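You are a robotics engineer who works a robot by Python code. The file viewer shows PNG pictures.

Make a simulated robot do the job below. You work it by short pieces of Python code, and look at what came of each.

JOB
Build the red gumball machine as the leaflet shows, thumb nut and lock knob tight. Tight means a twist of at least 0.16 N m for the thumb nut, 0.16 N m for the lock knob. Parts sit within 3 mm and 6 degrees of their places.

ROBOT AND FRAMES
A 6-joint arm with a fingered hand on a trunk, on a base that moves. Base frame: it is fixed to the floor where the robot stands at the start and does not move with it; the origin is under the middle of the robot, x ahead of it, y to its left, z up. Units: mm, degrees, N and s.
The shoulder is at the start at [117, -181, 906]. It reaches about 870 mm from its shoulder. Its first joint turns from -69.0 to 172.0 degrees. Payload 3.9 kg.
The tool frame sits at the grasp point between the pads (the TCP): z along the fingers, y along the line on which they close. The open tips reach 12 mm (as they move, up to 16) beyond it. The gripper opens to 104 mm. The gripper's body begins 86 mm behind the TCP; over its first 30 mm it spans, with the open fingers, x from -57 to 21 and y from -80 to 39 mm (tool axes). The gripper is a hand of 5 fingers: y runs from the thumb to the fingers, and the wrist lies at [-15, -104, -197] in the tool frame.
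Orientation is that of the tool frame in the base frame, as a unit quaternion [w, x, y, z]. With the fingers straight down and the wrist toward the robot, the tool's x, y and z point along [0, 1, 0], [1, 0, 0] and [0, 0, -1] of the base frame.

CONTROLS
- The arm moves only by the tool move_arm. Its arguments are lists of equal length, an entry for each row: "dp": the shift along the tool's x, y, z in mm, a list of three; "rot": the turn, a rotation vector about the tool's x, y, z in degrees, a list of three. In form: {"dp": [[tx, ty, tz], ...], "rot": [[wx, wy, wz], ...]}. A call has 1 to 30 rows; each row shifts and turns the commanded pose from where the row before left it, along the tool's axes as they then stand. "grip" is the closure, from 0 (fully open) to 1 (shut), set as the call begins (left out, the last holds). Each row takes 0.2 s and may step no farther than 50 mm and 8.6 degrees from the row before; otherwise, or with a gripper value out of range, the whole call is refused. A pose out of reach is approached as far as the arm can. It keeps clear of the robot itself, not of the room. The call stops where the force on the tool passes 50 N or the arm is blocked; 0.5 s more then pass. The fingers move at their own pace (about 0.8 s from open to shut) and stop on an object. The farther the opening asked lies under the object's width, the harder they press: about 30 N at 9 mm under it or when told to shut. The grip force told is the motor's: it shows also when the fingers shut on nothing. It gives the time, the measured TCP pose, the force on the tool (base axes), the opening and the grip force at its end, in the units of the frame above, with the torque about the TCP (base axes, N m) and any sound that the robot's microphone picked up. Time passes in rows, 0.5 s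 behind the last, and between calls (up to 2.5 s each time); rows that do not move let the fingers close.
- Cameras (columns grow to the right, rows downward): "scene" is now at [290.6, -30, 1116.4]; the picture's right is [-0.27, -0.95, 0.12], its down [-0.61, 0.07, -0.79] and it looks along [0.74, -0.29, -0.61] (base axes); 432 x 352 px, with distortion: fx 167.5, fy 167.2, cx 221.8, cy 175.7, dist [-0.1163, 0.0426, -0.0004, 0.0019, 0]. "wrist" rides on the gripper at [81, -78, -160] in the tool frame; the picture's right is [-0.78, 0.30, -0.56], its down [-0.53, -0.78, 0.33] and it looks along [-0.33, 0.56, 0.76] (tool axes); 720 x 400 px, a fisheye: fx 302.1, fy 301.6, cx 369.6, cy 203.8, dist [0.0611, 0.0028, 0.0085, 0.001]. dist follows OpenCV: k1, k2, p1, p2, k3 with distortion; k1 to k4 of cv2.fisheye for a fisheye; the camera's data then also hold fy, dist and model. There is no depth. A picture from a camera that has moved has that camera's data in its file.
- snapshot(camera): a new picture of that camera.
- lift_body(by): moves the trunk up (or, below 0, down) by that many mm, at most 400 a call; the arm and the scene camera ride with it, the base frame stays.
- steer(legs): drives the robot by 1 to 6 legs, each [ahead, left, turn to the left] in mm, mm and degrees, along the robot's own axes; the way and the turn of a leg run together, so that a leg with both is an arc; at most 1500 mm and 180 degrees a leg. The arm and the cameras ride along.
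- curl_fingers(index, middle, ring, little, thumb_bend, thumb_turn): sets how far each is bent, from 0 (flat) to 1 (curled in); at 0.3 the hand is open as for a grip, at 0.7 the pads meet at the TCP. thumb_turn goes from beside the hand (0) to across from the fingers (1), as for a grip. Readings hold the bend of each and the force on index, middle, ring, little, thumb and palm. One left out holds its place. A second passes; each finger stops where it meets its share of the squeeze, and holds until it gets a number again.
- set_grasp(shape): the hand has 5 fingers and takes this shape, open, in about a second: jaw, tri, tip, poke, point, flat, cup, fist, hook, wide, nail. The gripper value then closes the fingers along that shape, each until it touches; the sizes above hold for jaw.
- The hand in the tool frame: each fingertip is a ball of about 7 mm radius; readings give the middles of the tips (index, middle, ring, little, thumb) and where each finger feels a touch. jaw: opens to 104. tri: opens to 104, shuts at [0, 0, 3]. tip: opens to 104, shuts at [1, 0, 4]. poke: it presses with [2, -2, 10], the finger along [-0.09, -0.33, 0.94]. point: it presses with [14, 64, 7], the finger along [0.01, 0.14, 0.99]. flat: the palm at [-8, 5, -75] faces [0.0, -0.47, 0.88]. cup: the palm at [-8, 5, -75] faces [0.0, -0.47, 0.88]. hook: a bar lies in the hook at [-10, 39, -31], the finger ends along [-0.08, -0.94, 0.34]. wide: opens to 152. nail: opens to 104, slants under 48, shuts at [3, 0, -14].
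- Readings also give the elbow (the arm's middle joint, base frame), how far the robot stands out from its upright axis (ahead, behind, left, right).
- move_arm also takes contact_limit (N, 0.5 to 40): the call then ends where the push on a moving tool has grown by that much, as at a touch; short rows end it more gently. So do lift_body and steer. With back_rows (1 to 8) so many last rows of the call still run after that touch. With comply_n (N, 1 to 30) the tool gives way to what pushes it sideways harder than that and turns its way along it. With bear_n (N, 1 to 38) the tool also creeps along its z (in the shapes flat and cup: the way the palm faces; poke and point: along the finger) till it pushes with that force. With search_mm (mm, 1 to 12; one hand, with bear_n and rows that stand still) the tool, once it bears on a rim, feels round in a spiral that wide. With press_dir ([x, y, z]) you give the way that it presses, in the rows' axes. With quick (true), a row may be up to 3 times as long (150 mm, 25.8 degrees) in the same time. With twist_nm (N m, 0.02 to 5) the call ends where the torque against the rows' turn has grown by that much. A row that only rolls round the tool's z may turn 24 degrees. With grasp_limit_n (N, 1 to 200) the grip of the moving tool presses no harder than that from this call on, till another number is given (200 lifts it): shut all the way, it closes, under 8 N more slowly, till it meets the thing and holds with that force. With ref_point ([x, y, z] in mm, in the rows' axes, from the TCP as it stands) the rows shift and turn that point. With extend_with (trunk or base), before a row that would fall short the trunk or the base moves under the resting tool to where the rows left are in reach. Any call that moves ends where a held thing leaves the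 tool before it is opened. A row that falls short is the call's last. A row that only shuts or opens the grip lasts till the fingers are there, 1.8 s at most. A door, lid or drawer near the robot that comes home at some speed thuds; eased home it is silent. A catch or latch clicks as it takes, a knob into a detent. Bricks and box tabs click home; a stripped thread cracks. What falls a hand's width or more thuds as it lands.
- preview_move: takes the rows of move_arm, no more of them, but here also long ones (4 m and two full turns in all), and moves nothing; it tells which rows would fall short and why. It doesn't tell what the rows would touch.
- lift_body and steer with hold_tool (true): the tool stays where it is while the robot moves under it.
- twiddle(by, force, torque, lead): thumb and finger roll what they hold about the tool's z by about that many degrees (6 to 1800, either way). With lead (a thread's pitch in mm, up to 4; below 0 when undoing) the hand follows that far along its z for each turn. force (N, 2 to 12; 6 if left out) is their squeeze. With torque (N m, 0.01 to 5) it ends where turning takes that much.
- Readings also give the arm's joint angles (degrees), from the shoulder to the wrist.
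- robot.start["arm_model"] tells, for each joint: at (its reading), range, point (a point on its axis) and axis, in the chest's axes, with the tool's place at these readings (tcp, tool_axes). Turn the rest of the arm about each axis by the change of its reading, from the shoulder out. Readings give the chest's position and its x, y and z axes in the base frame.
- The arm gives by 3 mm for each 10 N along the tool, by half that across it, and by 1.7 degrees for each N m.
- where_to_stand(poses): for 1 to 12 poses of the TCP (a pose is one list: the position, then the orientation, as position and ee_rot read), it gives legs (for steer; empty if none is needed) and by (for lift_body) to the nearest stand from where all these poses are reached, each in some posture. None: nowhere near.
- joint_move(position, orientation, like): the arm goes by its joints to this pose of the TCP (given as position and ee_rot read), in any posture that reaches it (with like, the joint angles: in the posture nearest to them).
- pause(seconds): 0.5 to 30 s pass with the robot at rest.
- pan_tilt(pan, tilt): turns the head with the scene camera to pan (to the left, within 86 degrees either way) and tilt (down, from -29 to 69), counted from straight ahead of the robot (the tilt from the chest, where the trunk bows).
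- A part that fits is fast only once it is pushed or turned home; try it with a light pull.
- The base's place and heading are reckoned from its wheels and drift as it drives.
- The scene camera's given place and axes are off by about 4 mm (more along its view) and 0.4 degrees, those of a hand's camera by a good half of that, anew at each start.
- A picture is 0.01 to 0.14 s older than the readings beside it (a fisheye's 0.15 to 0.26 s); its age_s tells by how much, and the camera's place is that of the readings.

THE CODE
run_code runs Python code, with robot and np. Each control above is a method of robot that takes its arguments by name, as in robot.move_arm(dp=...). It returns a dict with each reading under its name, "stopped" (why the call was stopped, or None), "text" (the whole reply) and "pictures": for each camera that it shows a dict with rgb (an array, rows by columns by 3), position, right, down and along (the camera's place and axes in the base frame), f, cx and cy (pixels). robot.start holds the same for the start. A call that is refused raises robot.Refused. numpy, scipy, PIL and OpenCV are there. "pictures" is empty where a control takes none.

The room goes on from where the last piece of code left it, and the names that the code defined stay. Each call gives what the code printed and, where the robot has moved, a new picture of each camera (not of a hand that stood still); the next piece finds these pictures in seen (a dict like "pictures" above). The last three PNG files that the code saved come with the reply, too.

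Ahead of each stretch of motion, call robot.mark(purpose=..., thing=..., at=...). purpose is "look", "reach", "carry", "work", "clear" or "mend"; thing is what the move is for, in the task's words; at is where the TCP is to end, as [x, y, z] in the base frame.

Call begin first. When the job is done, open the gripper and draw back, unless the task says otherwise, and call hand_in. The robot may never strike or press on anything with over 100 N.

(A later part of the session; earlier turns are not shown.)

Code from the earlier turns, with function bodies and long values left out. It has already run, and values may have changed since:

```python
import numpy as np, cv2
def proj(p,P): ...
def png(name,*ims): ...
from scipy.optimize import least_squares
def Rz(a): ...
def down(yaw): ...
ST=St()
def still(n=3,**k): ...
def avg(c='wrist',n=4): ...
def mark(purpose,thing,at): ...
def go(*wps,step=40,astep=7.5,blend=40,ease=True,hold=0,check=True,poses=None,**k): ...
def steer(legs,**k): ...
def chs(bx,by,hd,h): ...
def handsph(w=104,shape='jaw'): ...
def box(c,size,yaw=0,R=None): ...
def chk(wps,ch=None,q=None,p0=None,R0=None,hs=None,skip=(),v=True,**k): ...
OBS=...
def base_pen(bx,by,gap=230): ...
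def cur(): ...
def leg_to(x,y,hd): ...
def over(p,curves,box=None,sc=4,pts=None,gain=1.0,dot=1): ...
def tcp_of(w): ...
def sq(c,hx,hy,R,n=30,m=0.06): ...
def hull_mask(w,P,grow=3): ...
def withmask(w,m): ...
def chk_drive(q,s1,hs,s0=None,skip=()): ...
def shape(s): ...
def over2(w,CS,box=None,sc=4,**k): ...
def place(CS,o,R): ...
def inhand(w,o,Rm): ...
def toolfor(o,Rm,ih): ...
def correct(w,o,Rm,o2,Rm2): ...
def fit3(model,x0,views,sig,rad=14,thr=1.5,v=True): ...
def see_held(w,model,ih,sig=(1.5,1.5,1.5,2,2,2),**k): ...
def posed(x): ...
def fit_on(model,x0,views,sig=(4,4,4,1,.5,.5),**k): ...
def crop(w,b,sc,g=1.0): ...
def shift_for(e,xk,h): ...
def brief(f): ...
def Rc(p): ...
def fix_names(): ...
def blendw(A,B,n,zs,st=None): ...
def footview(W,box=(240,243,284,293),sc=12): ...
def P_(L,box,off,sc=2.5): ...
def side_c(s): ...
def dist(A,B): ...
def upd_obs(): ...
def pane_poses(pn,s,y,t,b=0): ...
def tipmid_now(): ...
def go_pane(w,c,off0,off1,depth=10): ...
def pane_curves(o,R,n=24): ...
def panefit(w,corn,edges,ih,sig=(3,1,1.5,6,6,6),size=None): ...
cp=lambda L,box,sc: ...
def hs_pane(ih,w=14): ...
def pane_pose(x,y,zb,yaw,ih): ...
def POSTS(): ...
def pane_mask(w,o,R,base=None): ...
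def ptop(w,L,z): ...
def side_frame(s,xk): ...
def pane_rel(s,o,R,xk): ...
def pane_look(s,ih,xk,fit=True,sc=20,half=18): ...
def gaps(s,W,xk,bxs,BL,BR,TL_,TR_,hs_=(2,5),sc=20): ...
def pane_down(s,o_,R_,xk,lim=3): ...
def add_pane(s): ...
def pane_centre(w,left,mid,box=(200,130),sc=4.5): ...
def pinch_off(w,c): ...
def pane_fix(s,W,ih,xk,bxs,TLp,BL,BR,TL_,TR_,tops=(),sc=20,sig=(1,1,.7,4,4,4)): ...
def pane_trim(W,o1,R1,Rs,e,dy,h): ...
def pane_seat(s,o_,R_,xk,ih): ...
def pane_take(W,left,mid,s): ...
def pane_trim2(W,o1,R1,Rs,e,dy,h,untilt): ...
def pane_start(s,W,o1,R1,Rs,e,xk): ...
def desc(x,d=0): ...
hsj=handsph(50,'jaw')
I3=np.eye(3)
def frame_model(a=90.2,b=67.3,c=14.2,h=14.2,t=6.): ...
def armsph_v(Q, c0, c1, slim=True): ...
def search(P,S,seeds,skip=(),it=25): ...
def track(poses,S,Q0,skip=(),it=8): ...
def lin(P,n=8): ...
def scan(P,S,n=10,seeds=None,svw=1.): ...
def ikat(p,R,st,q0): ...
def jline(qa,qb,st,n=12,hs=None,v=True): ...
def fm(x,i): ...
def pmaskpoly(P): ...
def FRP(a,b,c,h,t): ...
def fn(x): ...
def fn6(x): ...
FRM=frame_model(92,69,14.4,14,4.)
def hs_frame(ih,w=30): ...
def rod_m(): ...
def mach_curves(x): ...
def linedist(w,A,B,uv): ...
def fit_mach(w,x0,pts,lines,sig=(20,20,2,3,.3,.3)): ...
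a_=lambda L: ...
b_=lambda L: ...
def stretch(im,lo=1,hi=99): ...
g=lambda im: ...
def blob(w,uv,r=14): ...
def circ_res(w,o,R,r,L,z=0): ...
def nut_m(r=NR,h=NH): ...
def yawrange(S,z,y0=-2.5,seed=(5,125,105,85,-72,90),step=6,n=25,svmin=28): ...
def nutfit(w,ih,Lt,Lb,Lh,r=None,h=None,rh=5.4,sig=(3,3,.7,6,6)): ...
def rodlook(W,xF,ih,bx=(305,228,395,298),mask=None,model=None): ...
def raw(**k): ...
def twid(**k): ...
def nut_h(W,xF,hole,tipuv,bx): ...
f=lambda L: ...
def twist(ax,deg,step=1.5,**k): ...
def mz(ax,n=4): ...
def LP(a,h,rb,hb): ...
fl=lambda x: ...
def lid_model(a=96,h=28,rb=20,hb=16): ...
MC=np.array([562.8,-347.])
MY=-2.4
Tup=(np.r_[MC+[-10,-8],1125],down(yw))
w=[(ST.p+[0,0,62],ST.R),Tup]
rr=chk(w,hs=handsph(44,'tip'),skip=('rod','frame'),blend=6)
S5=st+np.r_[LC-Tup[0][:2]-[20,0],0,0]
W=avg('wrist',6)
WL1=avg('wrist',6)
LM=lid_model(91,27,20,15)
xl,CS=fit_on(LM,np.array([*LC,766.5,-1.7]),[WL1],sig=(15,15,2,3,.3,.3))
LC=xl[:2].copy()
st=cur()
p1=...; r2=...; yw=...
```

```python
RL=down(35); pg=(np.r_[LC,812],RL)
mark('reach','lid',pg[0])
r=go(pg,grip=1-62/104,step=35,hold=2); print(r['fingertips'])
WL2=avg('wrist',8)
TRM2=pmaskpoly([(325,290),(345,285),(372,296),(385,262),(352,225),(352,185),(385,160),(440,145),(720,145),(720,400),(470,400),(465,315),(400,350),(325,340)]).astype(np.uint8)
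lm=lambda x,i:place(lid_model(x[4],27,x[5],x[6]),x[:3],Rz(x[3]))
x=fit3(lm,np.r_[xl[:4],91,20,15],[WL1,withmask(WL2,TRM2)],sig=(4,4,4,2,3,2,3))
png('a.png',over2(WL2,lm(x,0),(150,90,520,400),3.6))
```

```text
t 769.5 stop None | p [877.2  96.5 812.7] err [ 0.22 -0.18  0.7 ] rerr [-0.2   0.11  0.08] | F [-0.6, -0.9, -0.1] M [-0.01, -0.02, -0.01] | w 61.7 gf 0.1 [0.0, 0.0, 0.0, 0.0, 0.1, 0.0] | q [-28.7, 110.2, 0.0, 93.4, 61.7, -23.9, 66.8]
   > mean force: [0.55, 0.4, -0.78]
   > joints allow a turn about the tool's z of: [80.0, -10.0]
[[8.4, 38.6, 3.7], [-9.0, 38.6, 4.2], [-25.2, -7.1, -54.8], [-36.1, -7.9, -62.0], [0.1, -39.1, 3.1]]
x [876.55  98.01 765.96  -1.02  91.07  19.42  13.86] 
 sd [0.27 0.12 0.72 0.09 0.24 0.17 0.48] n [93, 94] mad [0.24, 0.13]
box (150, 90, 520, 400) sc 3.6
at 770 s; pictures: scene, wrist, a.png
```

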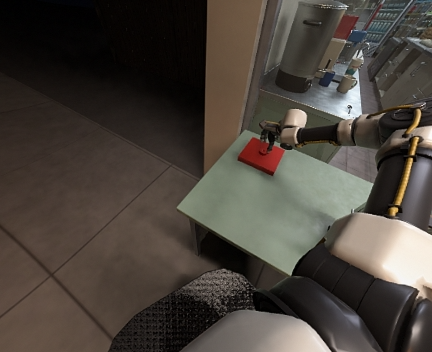

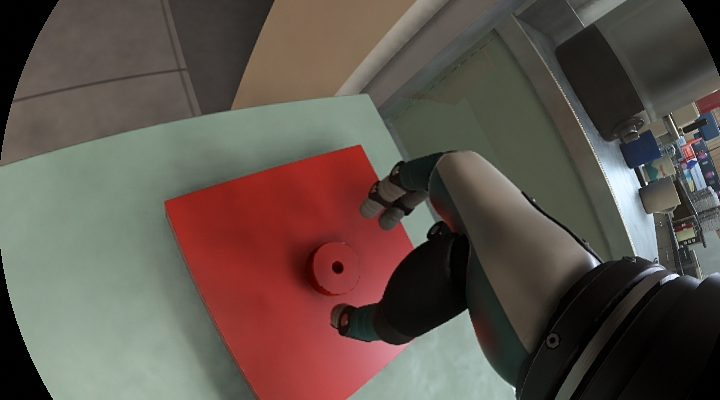

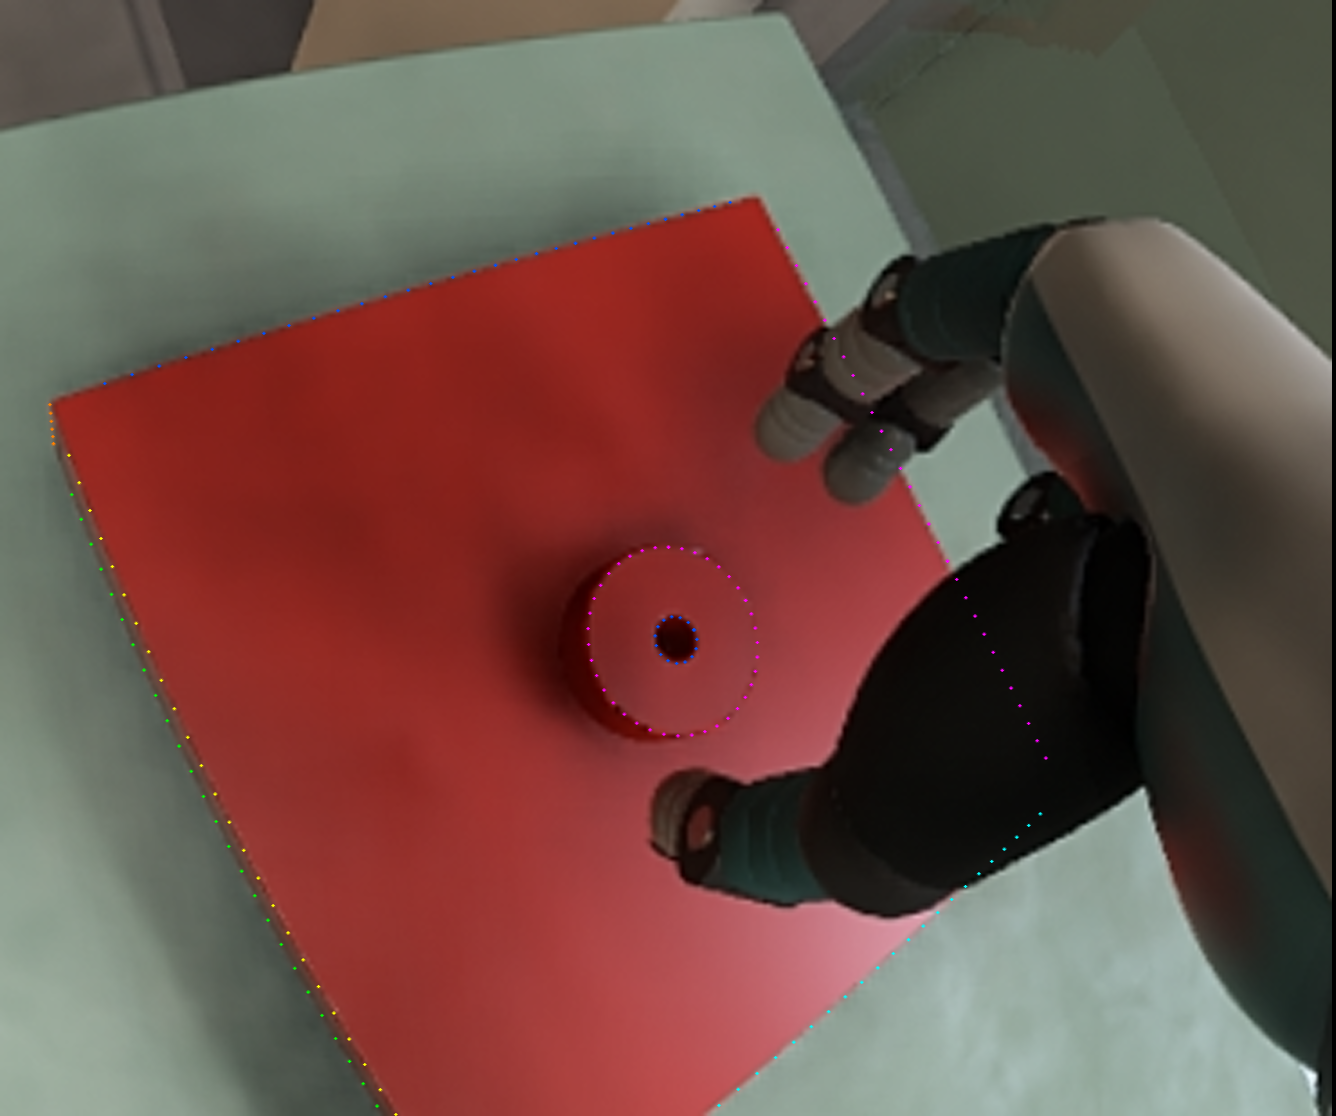

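```python
LM=lid_model(91.07,27,19.4,14)
xl,CS=fit_on(LM,x[:4],[withmask(WL2,TRM2)],sig=(4,4,2,2,.5,.5))
p,R=tcp_of(WL2); tgt=np.r_[xl[:2],779.3]-RL@[-0.2,-1.0,0]; cmd=ST.p+(tgt-p); Rcmd=RL@R.T@ST.R
mark('reach','lid',tgt)
r=go((cmd+[0,0,18],Rcmd),(cmd,Rcmd),step=6,blend=4,contact_limit=2.5,hold=2)
W=avg('wrist',8); xl,CS=fit_on(LM,xl,[withmask(W,TRM2)],sig=(4,4,2,2,1,1)); print(inhand(W,*posed(xl))[0])
png('a.png',over2(W,CS,(150,90,520,400),3.6))
```

```text
x [876.59  98.13 765.61  -1.     0.02   0.23] 
 sd [0.09 0.11 0.23 0.09 0.21 0.18] n [104] mad [0.09]
t 771.6 stop None | p [876.4  99.5 780.1] err [0.23 0.8  1.71] rerr [-0.16  0.05  0.06] | F [0.4, 0.7, 1.7] M [0.0, -0.08, 0.01] | w 61.7 gf 0.1 [0.2, 1.5, 0.0, 0.1, 0.0, 0.0] | q [-37.6, 112.6, 0.0, 90.3, 50.7, -17.0, 80.8]
   > mean force: [-0.08, -0.35, 1.24]
   > touch: [-, [-11.7, 38.5, 12.5], -, -, -]
   > joints allow a turn about the tool's z of: [80.0, -10.0]
x [878.41  97.77 766.47  -1.28   0.19   0.17] 
 sd [0.07 0.12 0.18 0.08 0.16 0.16] n [110] mad [0.12]
[-0.29 -0.58 13.29]
box (150, 90, 520, 400) sc 3.6
at 772 s; pictures: scene, wrist, a.png
```

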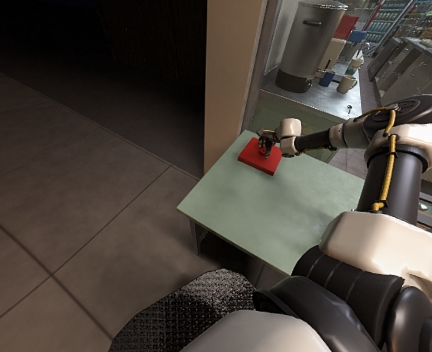

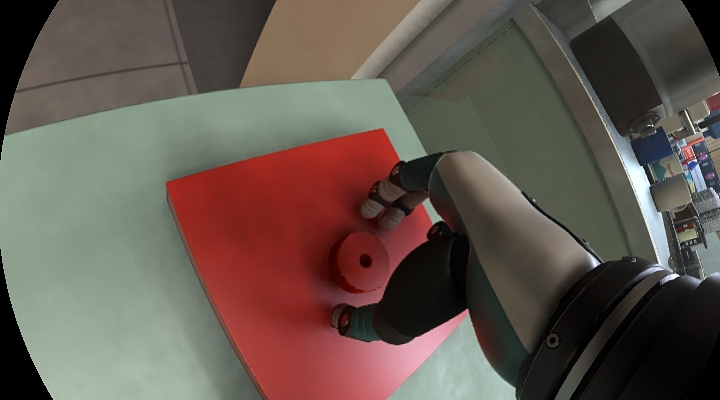

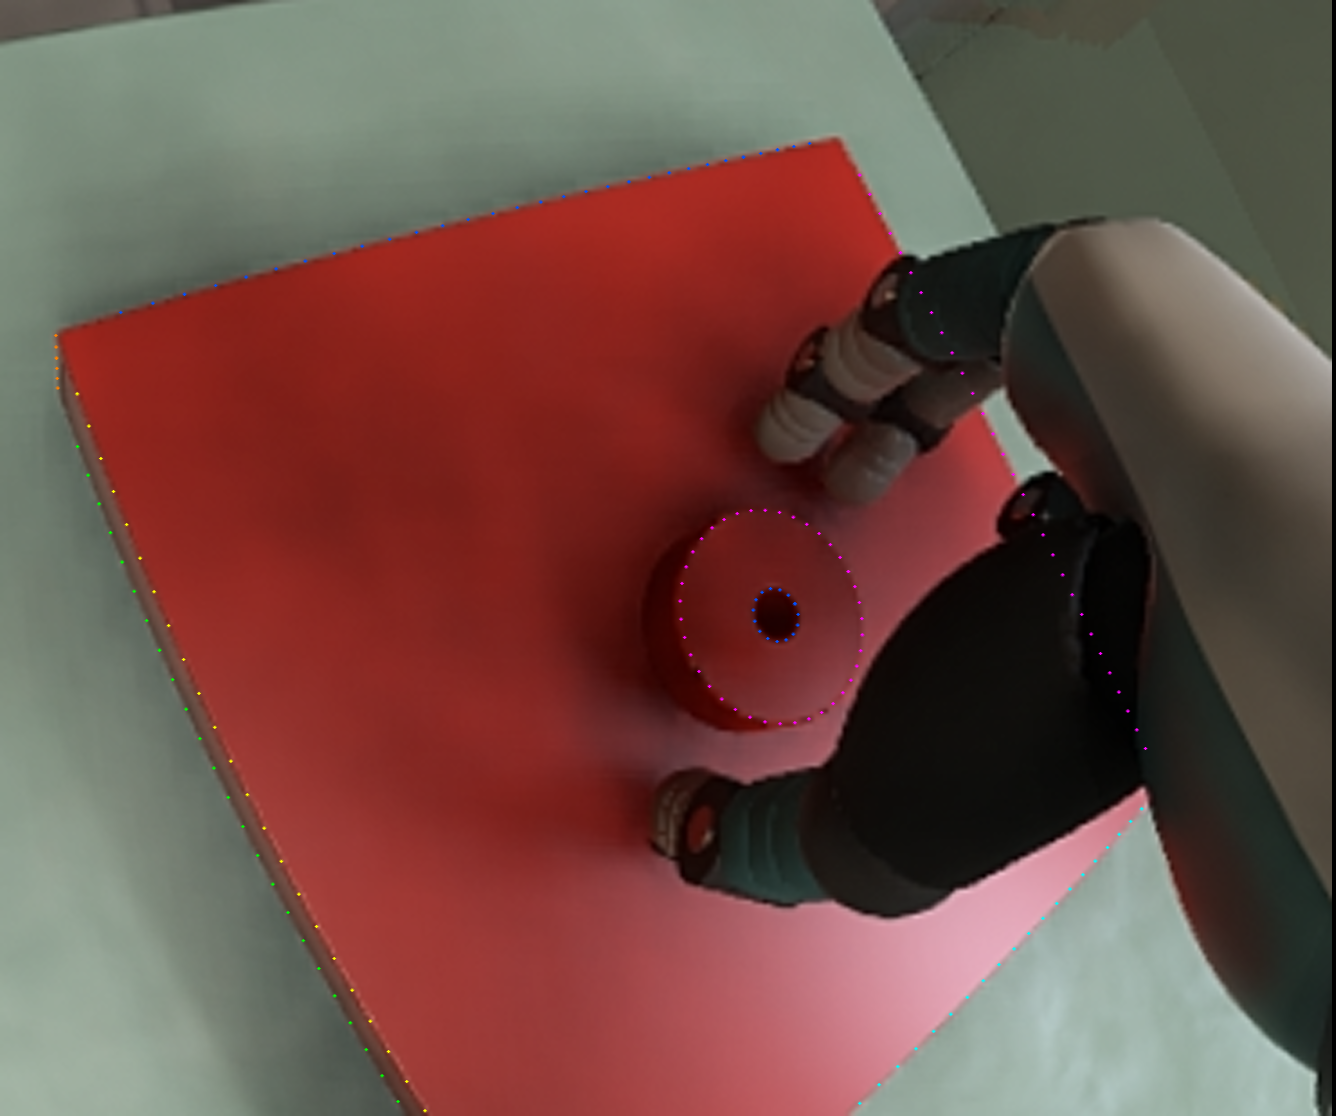

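```python
mark('reach','lid',ST.p+[0,0,1.2])
r=go((ST.p+[0,0,1.2],ST.R),hold=1)
r=still(4,grip=1,grasp_limit_n=14); print(r['fingertips'],r.get('touch'))
W=avg('wrist',8); WL3=W; xl,CS=fit_on(LM,xl,[withmask(W,TRM2)],sig=(4,4,2,2,1,1)); ihL=inhand(W,*posed(xl)); print(ihL[0])
```

```text
t 772.4 stop None | p [875.4  97.9 779.3] err [-0.77 -0.8  -0.29] rerr [-0.21  0.2   0.06] | F [-0.8, 0.8, -0.2] M [0.04, -0.03, -0.03] | w 61.9 gf 0.1 [0.0, 0.2, 0.0, 0.0, 0.1, 0.0] | q [-37.2, 112.3, 0.0, 90.6, 51.0, -17.4, 80.3]
   > joints allow a turn about the tool's z of: [80.0, -10.0]
t 774.2 stop None | p [875.3  98.  779.3] err [-0.87 -0.7  -0.29] rerr [-0.21  0.2   0.06] | F [-0.4, 1.0, -0.1] M [0.02, -0.02, -0.01] | w 31.5 gf 14.0 [7.1, 6.0, 0.1, 0.1, 12.4, 0.0] | q [-37.2, 112.4, 0.0, 90.6, 51.0, -17.4, 80.3]
   > mean force: [0.42, 0.12, 0.18]
   > touch: [[6.9, 18.9, 5.7], [-7.0, 17.0, 3.1], -, -, [-0.8, -19.8, 3.2]]
   > joints allow a turn about the tool's z of: [80.0, -10.0]
[[8.4, 21.9, 3.7], [-9.1, 22.1, 3.0], [-24.6, -7.2, -57.6], [-36.0, -8.2, -64.5], [-0.1, -24.0, 2.6]] [[6.9, 18.9, 5.7], [-7.0, 17.0, 3.1], None, None, [-0.8, -19.8, 3.2]]
x [875.93  97.86 765.88  -1.25   0.23   0.27] 
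 sd [0.08 0.11 0.18 0.09 0.15 0.16] n [93] mad [0.09]
[-0.82 -0.02 13.92]
at 774 s; pictures: scene, wrist
```

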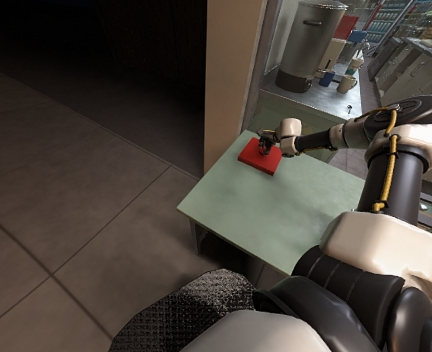

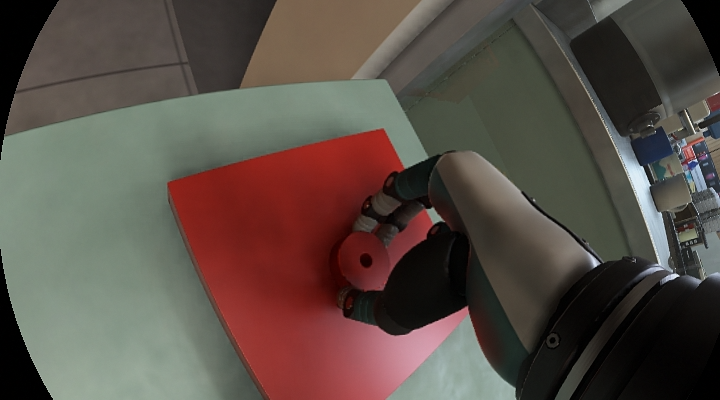

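```python
def hs_lid(ih,w=40):
    G=np.array([[x,y,-18] for x in np.linspace(-82,82,7) for y in np.linspace(-82,82,7)])
    return np.r_[handsph(w,'jaw'),np.c_[G@ih[1].T+ih[0],np.full(len(G),10)]]
st=cur(); T1=toolfor(np.r_[LC-[60,-15],1136],Rz(MY),ihL); w=[(ST.p+[0,0,25],ST.R),(ST.p+[0,0,120],ST.R),T1]
rr=chk(w,hs=hs_lid(ihL),skip=('lid','table'),blend=15); S6=st+np.r_[MC-(LC-[60,-15])+[6,0],0,0]; print(S6); chk_drive(rr['q'],S6,hs_lid(ihL),skip=('lid',))
assert rr['err']<1 and rr['m']>5
mark('carry','lid',np.r_[MC,1150])
r=go(*w,step=32,blend=15,hold=2)
assert not r['stopped'] and r['finger forces'][4]>8
W=avg('wrist',6); WL4=W; o,Rm,CS=see_held(withmask(W,TRM2),LM,ihL,sig=(2,2,2,3,3,3)); ihL=inhand(W,o,Rm); print(ihL[0])
```

```text
err 0.0 sv 33 margin 11 dq 11 q [  7. 136.  92. 116. -54.  35.] {'frame': (85, 89), 'postA': (89, 89), 'glassL': (97, 89), 'postC': (102, 92)}
[-129.48 -521.38   59.5   153.  ]
drive {'rod': (7, 62), 'frame': (61, 86), 'postC': (65, 86), 'glassL': (66, 79)} basepen 0
t 777.4 stop None | p [ 815.8  113.1 1149.7] err [-0.67  0.67 -0.22] rerr [0.14 0.07 0.06] | F [-0.1, 0.1, -3.3] M [-0.01, 0.0, 0.02] | w 27.0 gf 14.1 [7.0, 7.8, 0.0, 0.0, 12.7, 0.0] | q [7.2, 136.0, 0.0, 92.8, 115.2, -53.4, 35.1]
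   > mean force: [-0.29, 0.2, -3.34]
   > touch: [[6.9, 17.0, 3.8], [-7.3, 16.7, 4.0], -, -, [-0.1, -19.2, 3.1]]
   > joints allow a turn about the tool's z of: [40.0, -40.0]
x [ 0.63 -0.87 -0.09  0.4   0.68  0.68] 
 sd [0.1  0.14 0.15 0.14 0.14 0.08] n [96] mad [0.06]
held [ 817.79  110.35 1135.79] [ 0.67  0.75 -1.55]
[-1.72 -0.05 14.03]
at 777 s; pictures: scene, wrist
```

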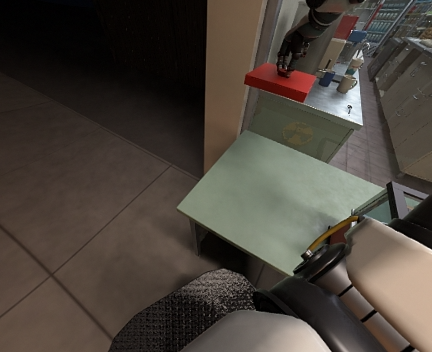

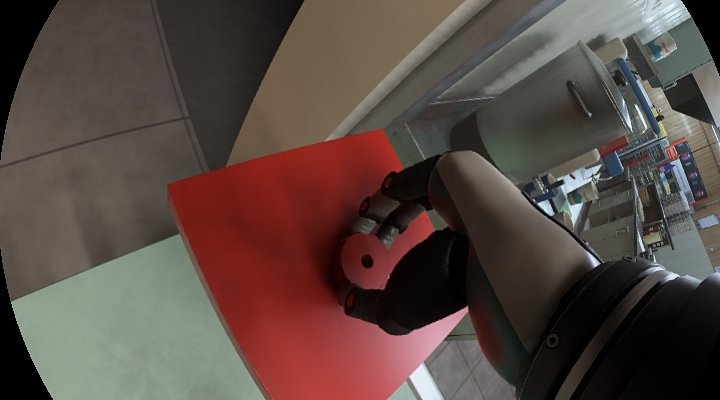

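```python
S6=cur()+np.r_[MC-o[:2]+[8,0],0,0]
mark('carry','lid',np.r_[MC,1150])
r=steer([leg_to(*S6[:3])])
W=avg('wrist',8); WL5=W; o,Rm,CS=see_held(withmask(W,TRM2),LM,ihL,sig=(2,2,2,3,3,3)); ihL=inhand(W,o,Rm); print(ihL[0])
png('a.png',np.array(crop(W,(120,160,340,400),5)))
sc_=avg('scene',8); u=proj(sc_,np.r_[MC,1030])[0]; png('c.png',np.array(crop(sc_,(int(u[0])-45,int(u[1])-50,int(u[0])+45,int(u[1])+70),9)))
```

```text
t 780.8 stop None | p [ 566.2 -345.8 1152. ] err [0. 0. 0.] rerr [0. 0. 0.] | F [0.1, 0.1, -4.0] M [0.04, -0.02, -0.01] | w 27.0 gf 14.0 [7.9, 7.9, 0.0, 0.0, 12.6, 0.1] | q [7.2, 136.2, 0.0, 92.9, 114.9, -53.6, 35.2]
   > touch: [[6.7, 16.9, 4.5], [-6.9, 16.9, 4.3], -, -, [0.2, -20.3, 3.5]]
   base [-130.2, -517.8, 59.6] chest [-122.4, -507.3, 1099.3] out [557.0, 307.0, 287.0, 580.0]
x [-0.21  0.76 -0.41 -0.9  -0.21 -0.94] 
 sd [0.09 0.17 0.17 0.18 0.2  0.09] n [98] mad [0.13]
held [ 567.74 -344.6  1135.62] [-0.6   0.33 -2.67]
[-1.18  0.08 14.4 ]
at 781 s; pictures: scene, wrist, a.png, c.png
```

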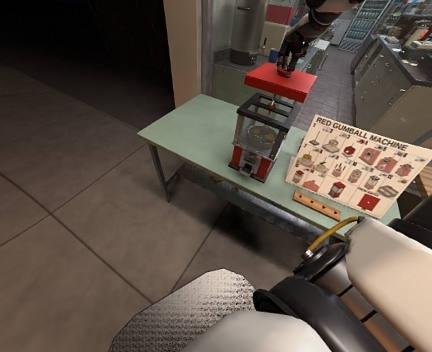

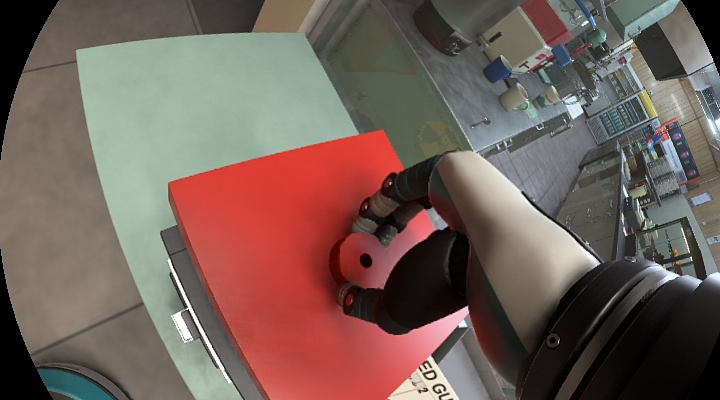

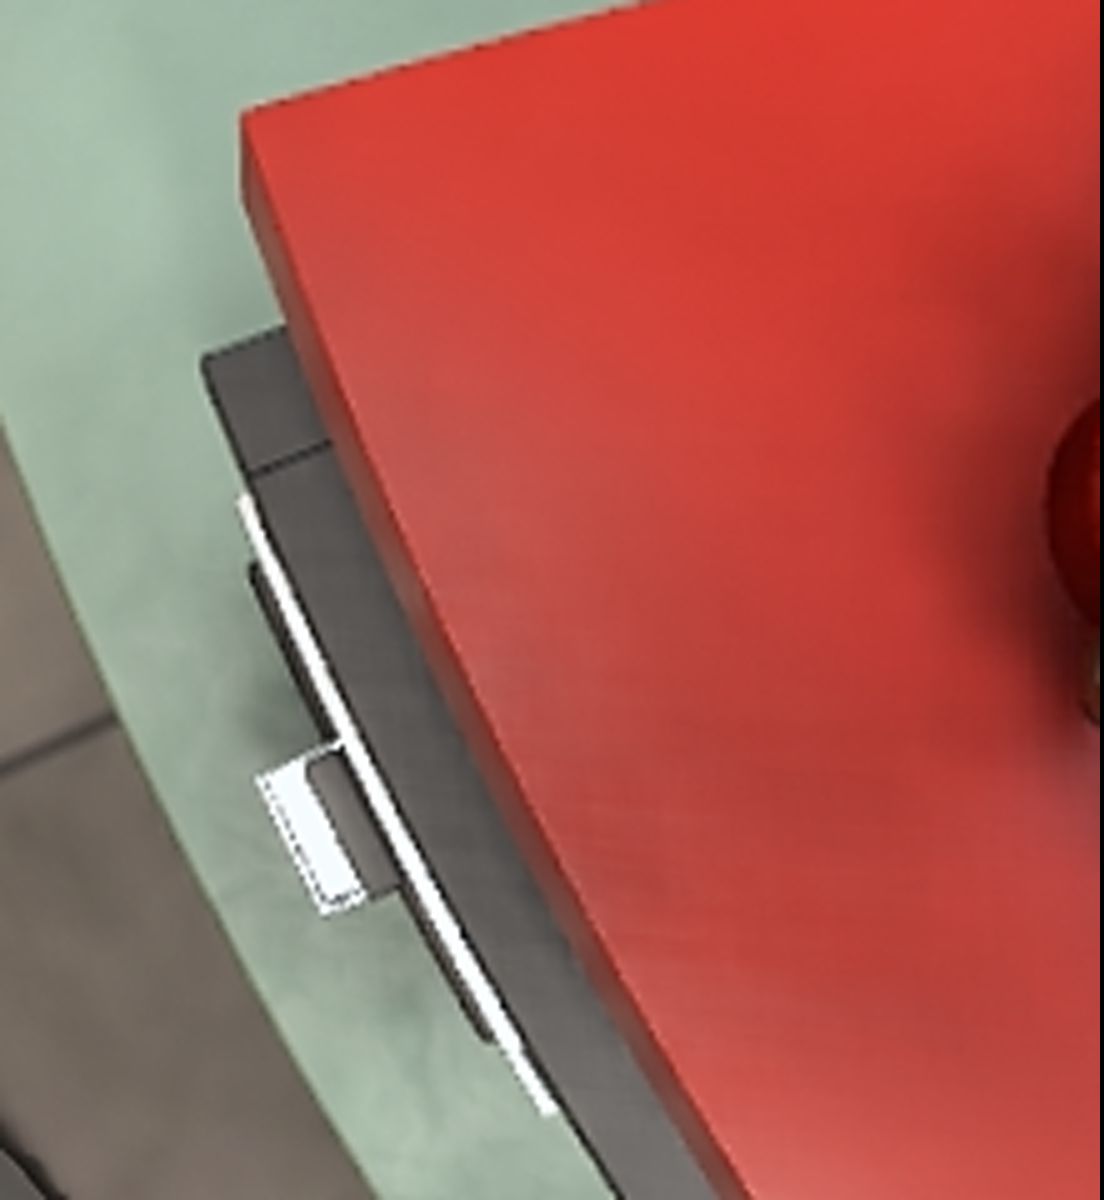

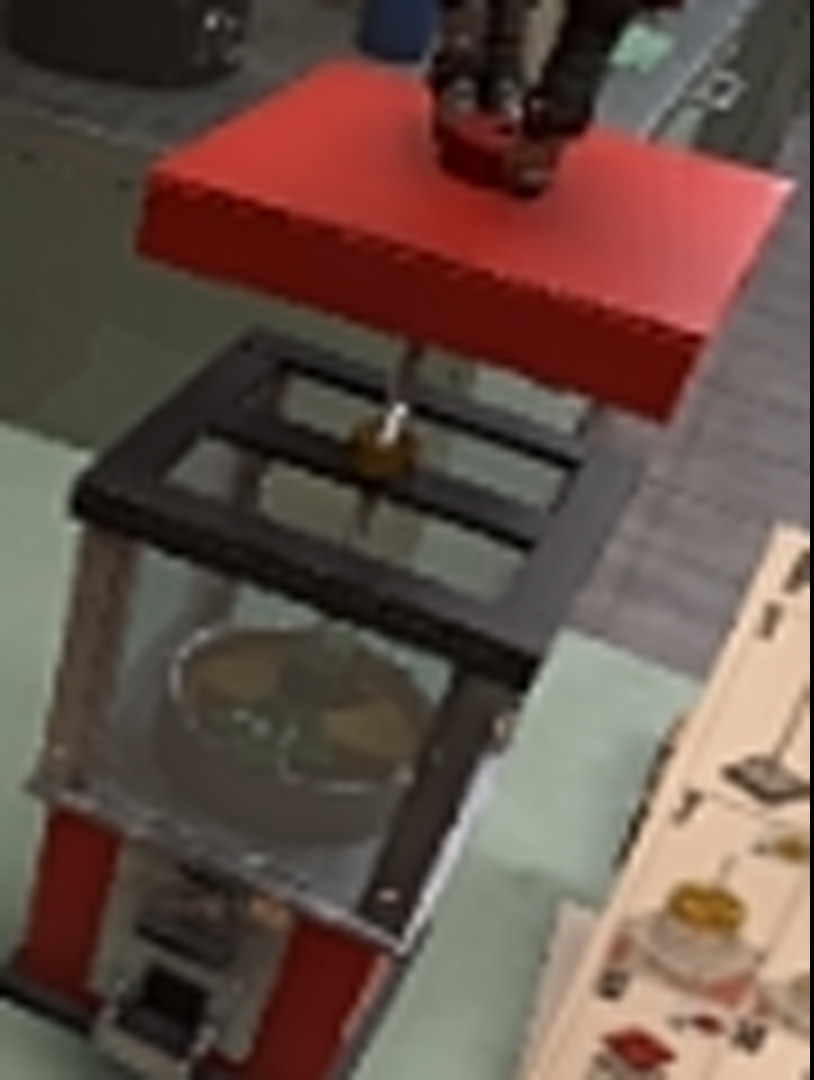

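```python
def fit_front(w,x0,pts,lines,sig=(20,20,1,3,.4,.4)):
    def res(d):
        od,Rd=posed(x0+d); T=lambda v:od+Rd@np.array(v,float); out=[]
        for v,uv,s in pts: out+=list((proj(w,T(v))[0]-uv)/s)
        for (A,B),L,s in lines: out+=[linedist(w,T(A),T(B),uv)/s for uv in L]
        return np.r_[out,d/np.array(sig)]
    s=least_squares(res,np.zeros(6)); print('frame',(x0+s.x).round(2),'res',s.fun[:-6].round(1)); return x0+s.x
def lidmask(w,o,Rm): return np.maximum(hull_mask(w,o+np.array([[sx*91,sy*91,z] for sx in(1,-1) for sy in (1,-1) for z in(0,-27)]+[[91*sx,y,z] for sx in(1,-1) for y in(-45,0,45) for z in (0,-27)]+[[y,91*sx,z] for sx in(1,-1) for y in(-45,0,45) for z in (0,-27)])@Rm.T,2),TRM2)
f=lambda L:cp(L,(120,160),5)
xF=fit_front(W,np.array([*MC,1024,MY,0,0]),[((-92,92,0),f([(204,357)])[0],.4),((-92,69,0),f([(252,474)])[0],.4)],
   [(((-92,92,0),(0,92,0)),f([(283,325)]),.4),(((-92,69,0),(0,69,0)),f([(327,442)]),.4),(((-92,92,-14),(-92,-92,-14)),f([(222,425),(575,1130),(615,1190)]),.4)])
oT,RT=posed(xF); print(oT+RT@[0,0.6,58.5],o)
deck=[oT+c@RT.T for c in sq([0,0,-144],89.3,89.3,I3)+sq([0,0,-270],89.3,89.3,I3)]
png('a.png',over(W,[oT+c@RT.T for c in FRM[0][:8]]+deck+[o+c@Rm.T for c in LM[0][:8]],(120,160,340,400),5))
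```

```text
frame [ 562.54 -341.42 1023.83   -2.07   -0.06    0.11] res [-0.7 -0.9 -1.2  0.4  0.3  0.9 -1.4 -0.7  0.5]
[ 562.67 -340.76 1082.33] [ 567.74 -344.6  1135.62]
box (120, 160, 340, 400) sc 5
at 781 s; pictures: a.png
```

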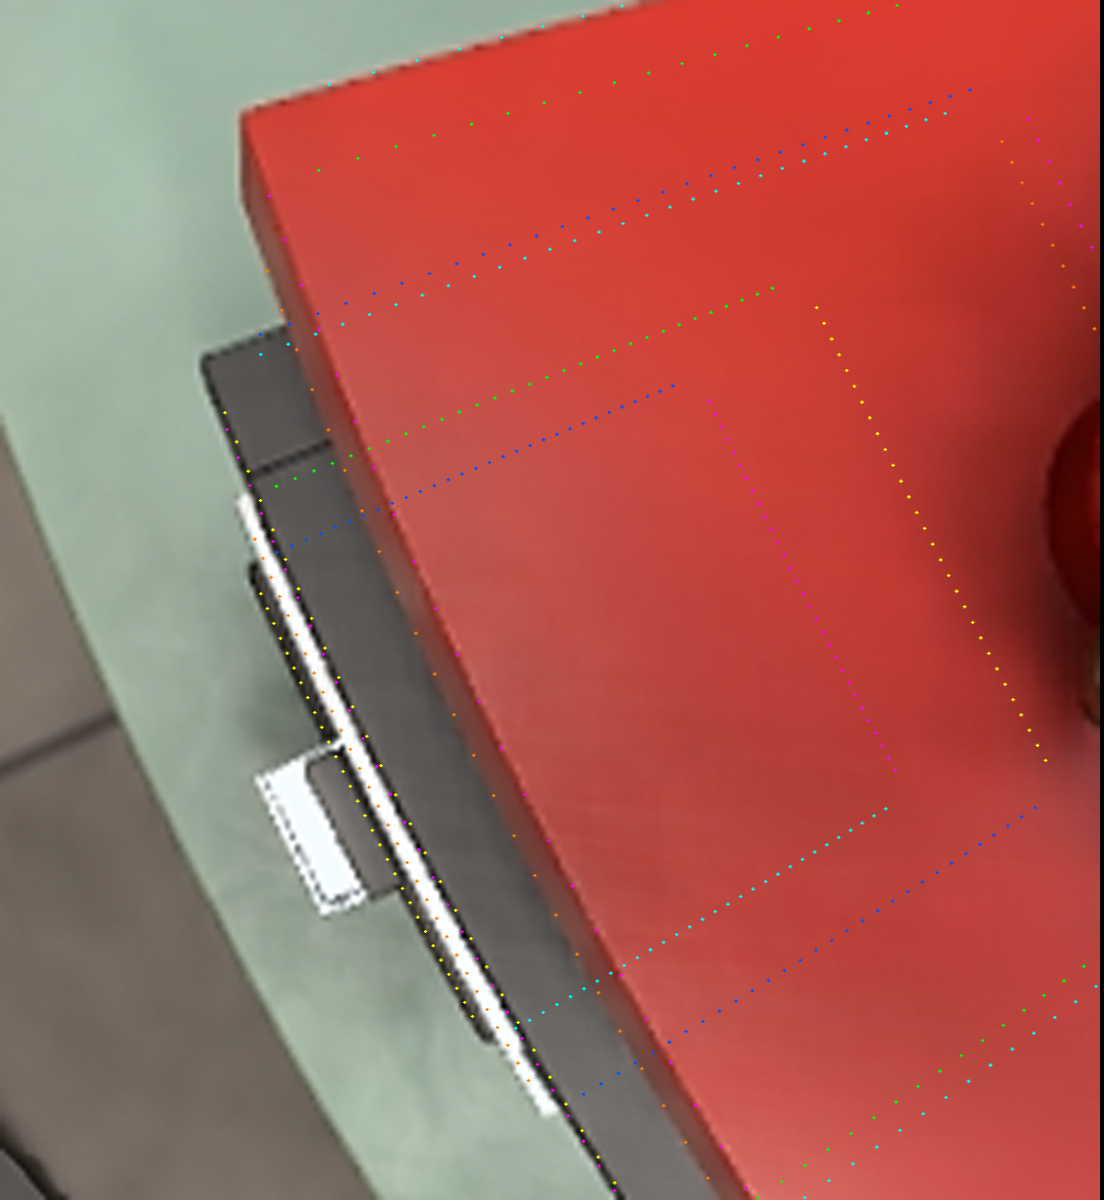

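```python
MC=xF[:2].copy(); MY=xF[3]; upd_obs(); [add_pane(s) for s in 'KLRF']; OBS['frame']=box([*MC,1017],[184,184,14],MY)
tip=oT+RT@[0,0.6,58.5]
t=correct(W,o,Rm,np.r_[tip[:2],1094],Rz(-2.3)); print(t[0]-ST.p)
mark('carry','lid',t[0])
r=go((t[0]+[0,0,24],t[1]),t,step=7,blend=4,contact_limit=2.5,hold=2)
W=avg('wrist',8); WL6=W; o,Rm,CS=see_held(withmask(W,TRM2),LM,ihL,sig=(2,2,2,3,3,3)); ihL=inhand(W,o,Rm); print(ihL[0])
png('a.png',np.array(crop(W,(120,160,340,400),5))); png('b.png',np.array(crop(W,(145,175,205,245),15)))
```

```text
[ -5.16   3.69 -41.61]
t 783.4 stop None | p [ 561.4 -341.3 1108.6] err [ 0.36  0.81 -1.79] rerr [-0.39 -0.01  0.14] | F [-0.3, 0.6, -3.8] M [-0.02, -0.01, 0.01] | w 28.5 gf 13.9 [7.0, 8.0, 0.0, 0.1, 13.5, 0.0] | q [9.0, 129.1, 0.0, 100.7, 102.8, -52.9, 43.6]
   > mean force: [-0.22, 0.24, -3.54]
   > touch: [[7.3, 16.1, 4.0], [-8.2, 17.9, 4.4], -, -, [-1.6, -19.5, 2.7]]
   > joints allow a turn about the tool's z of: [50.0, -50.0]
x [ 0.32 -0.9   0.07  0.33  0.08  1.83] 
 sd [0.09 0.16 0.17 0.18 0.22 0.1 ] n [98] mad [0.11]
held [ 562.72 -343.6  1094.23] [ 0.01  0.1  -0.28]
[-2.02 -0.09 14.34]
at 783 s; pictures: scene, wrist, a.png, b.png
```

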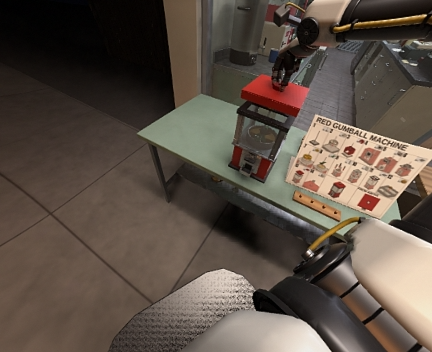

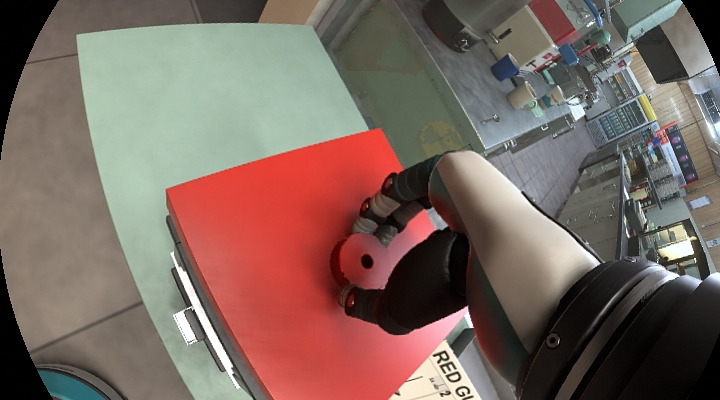

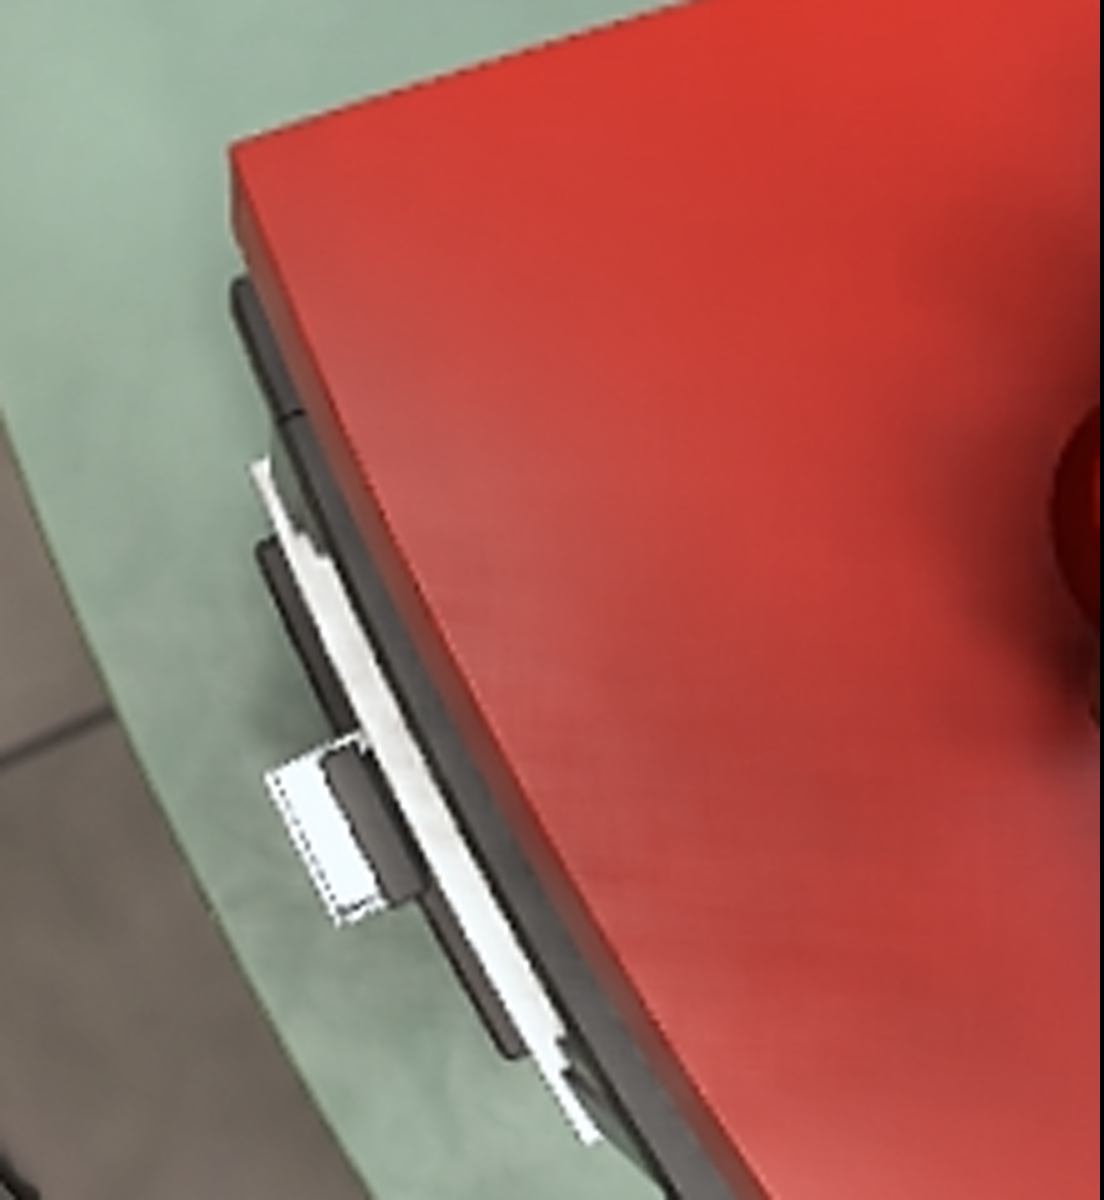

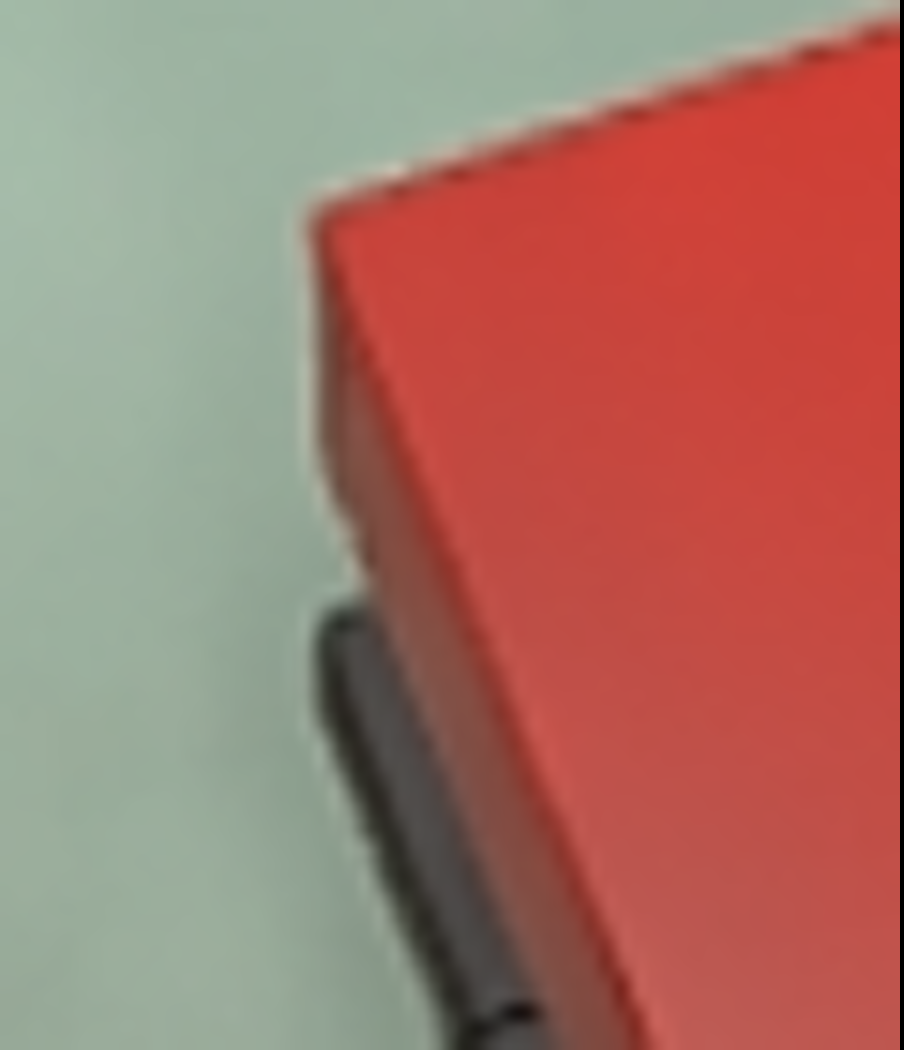

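```python
f=lambda L:cp(L,(120,160),5); g_=lambda L:cp(L,(145,175),15)
xF=fit_front(W,xF,[((-92,92,0),g_([(322,614)])[0],.4),((-92,69,0),g_([(476,1028)])[0],.4)],
   [(((-92,69,0),(0,69,0)),g_([(530,1009)]),.4),(((-92,92,-14),(-92,-92,-14)),np.r_[g_([(345,770),(420,965)]),f([(335,572),(450,830),(556,1026),(660,1190)])],.4)],sig=(5,5,1,1,.4,.4))
oT,RT=posed(xF); tip=oT+RT@[0,0.6,58.5]; print(tip,o,o+Rm@[0,0,-3])
deck=[oT+c@RT.T for c in sq([0,0,-144],92,92,I3)]
png('a.png',over(W,[oT+c@RT.T for c in FRM[0][:8]]+deck+[o+c@Rm.T for c in LM[0][:8]],(120,160,340,400),5))
png('b.png',over(W,[o+c@Rm.T for c in LM[0][12:]],(325,225,400,300),14))
```

```text
frame [ 561.93 -342.03 1023.89   -2.36   -0.03    0.34] res [-0.7  0.4 -0.8  0.3 -0.1 -0.3  0.1 -0.2 -2.2 -1.2  2.2]
[ 562.31 -341.41 1082.39] [ 562.72 -343.6  1094.23] [ 562.72 -343.6  1091.23]
box (120, 160, 340, 400) sc 5
box (325, 225, 400, 300) sc 14
at 783 s; pictures: a.png, b.png
```

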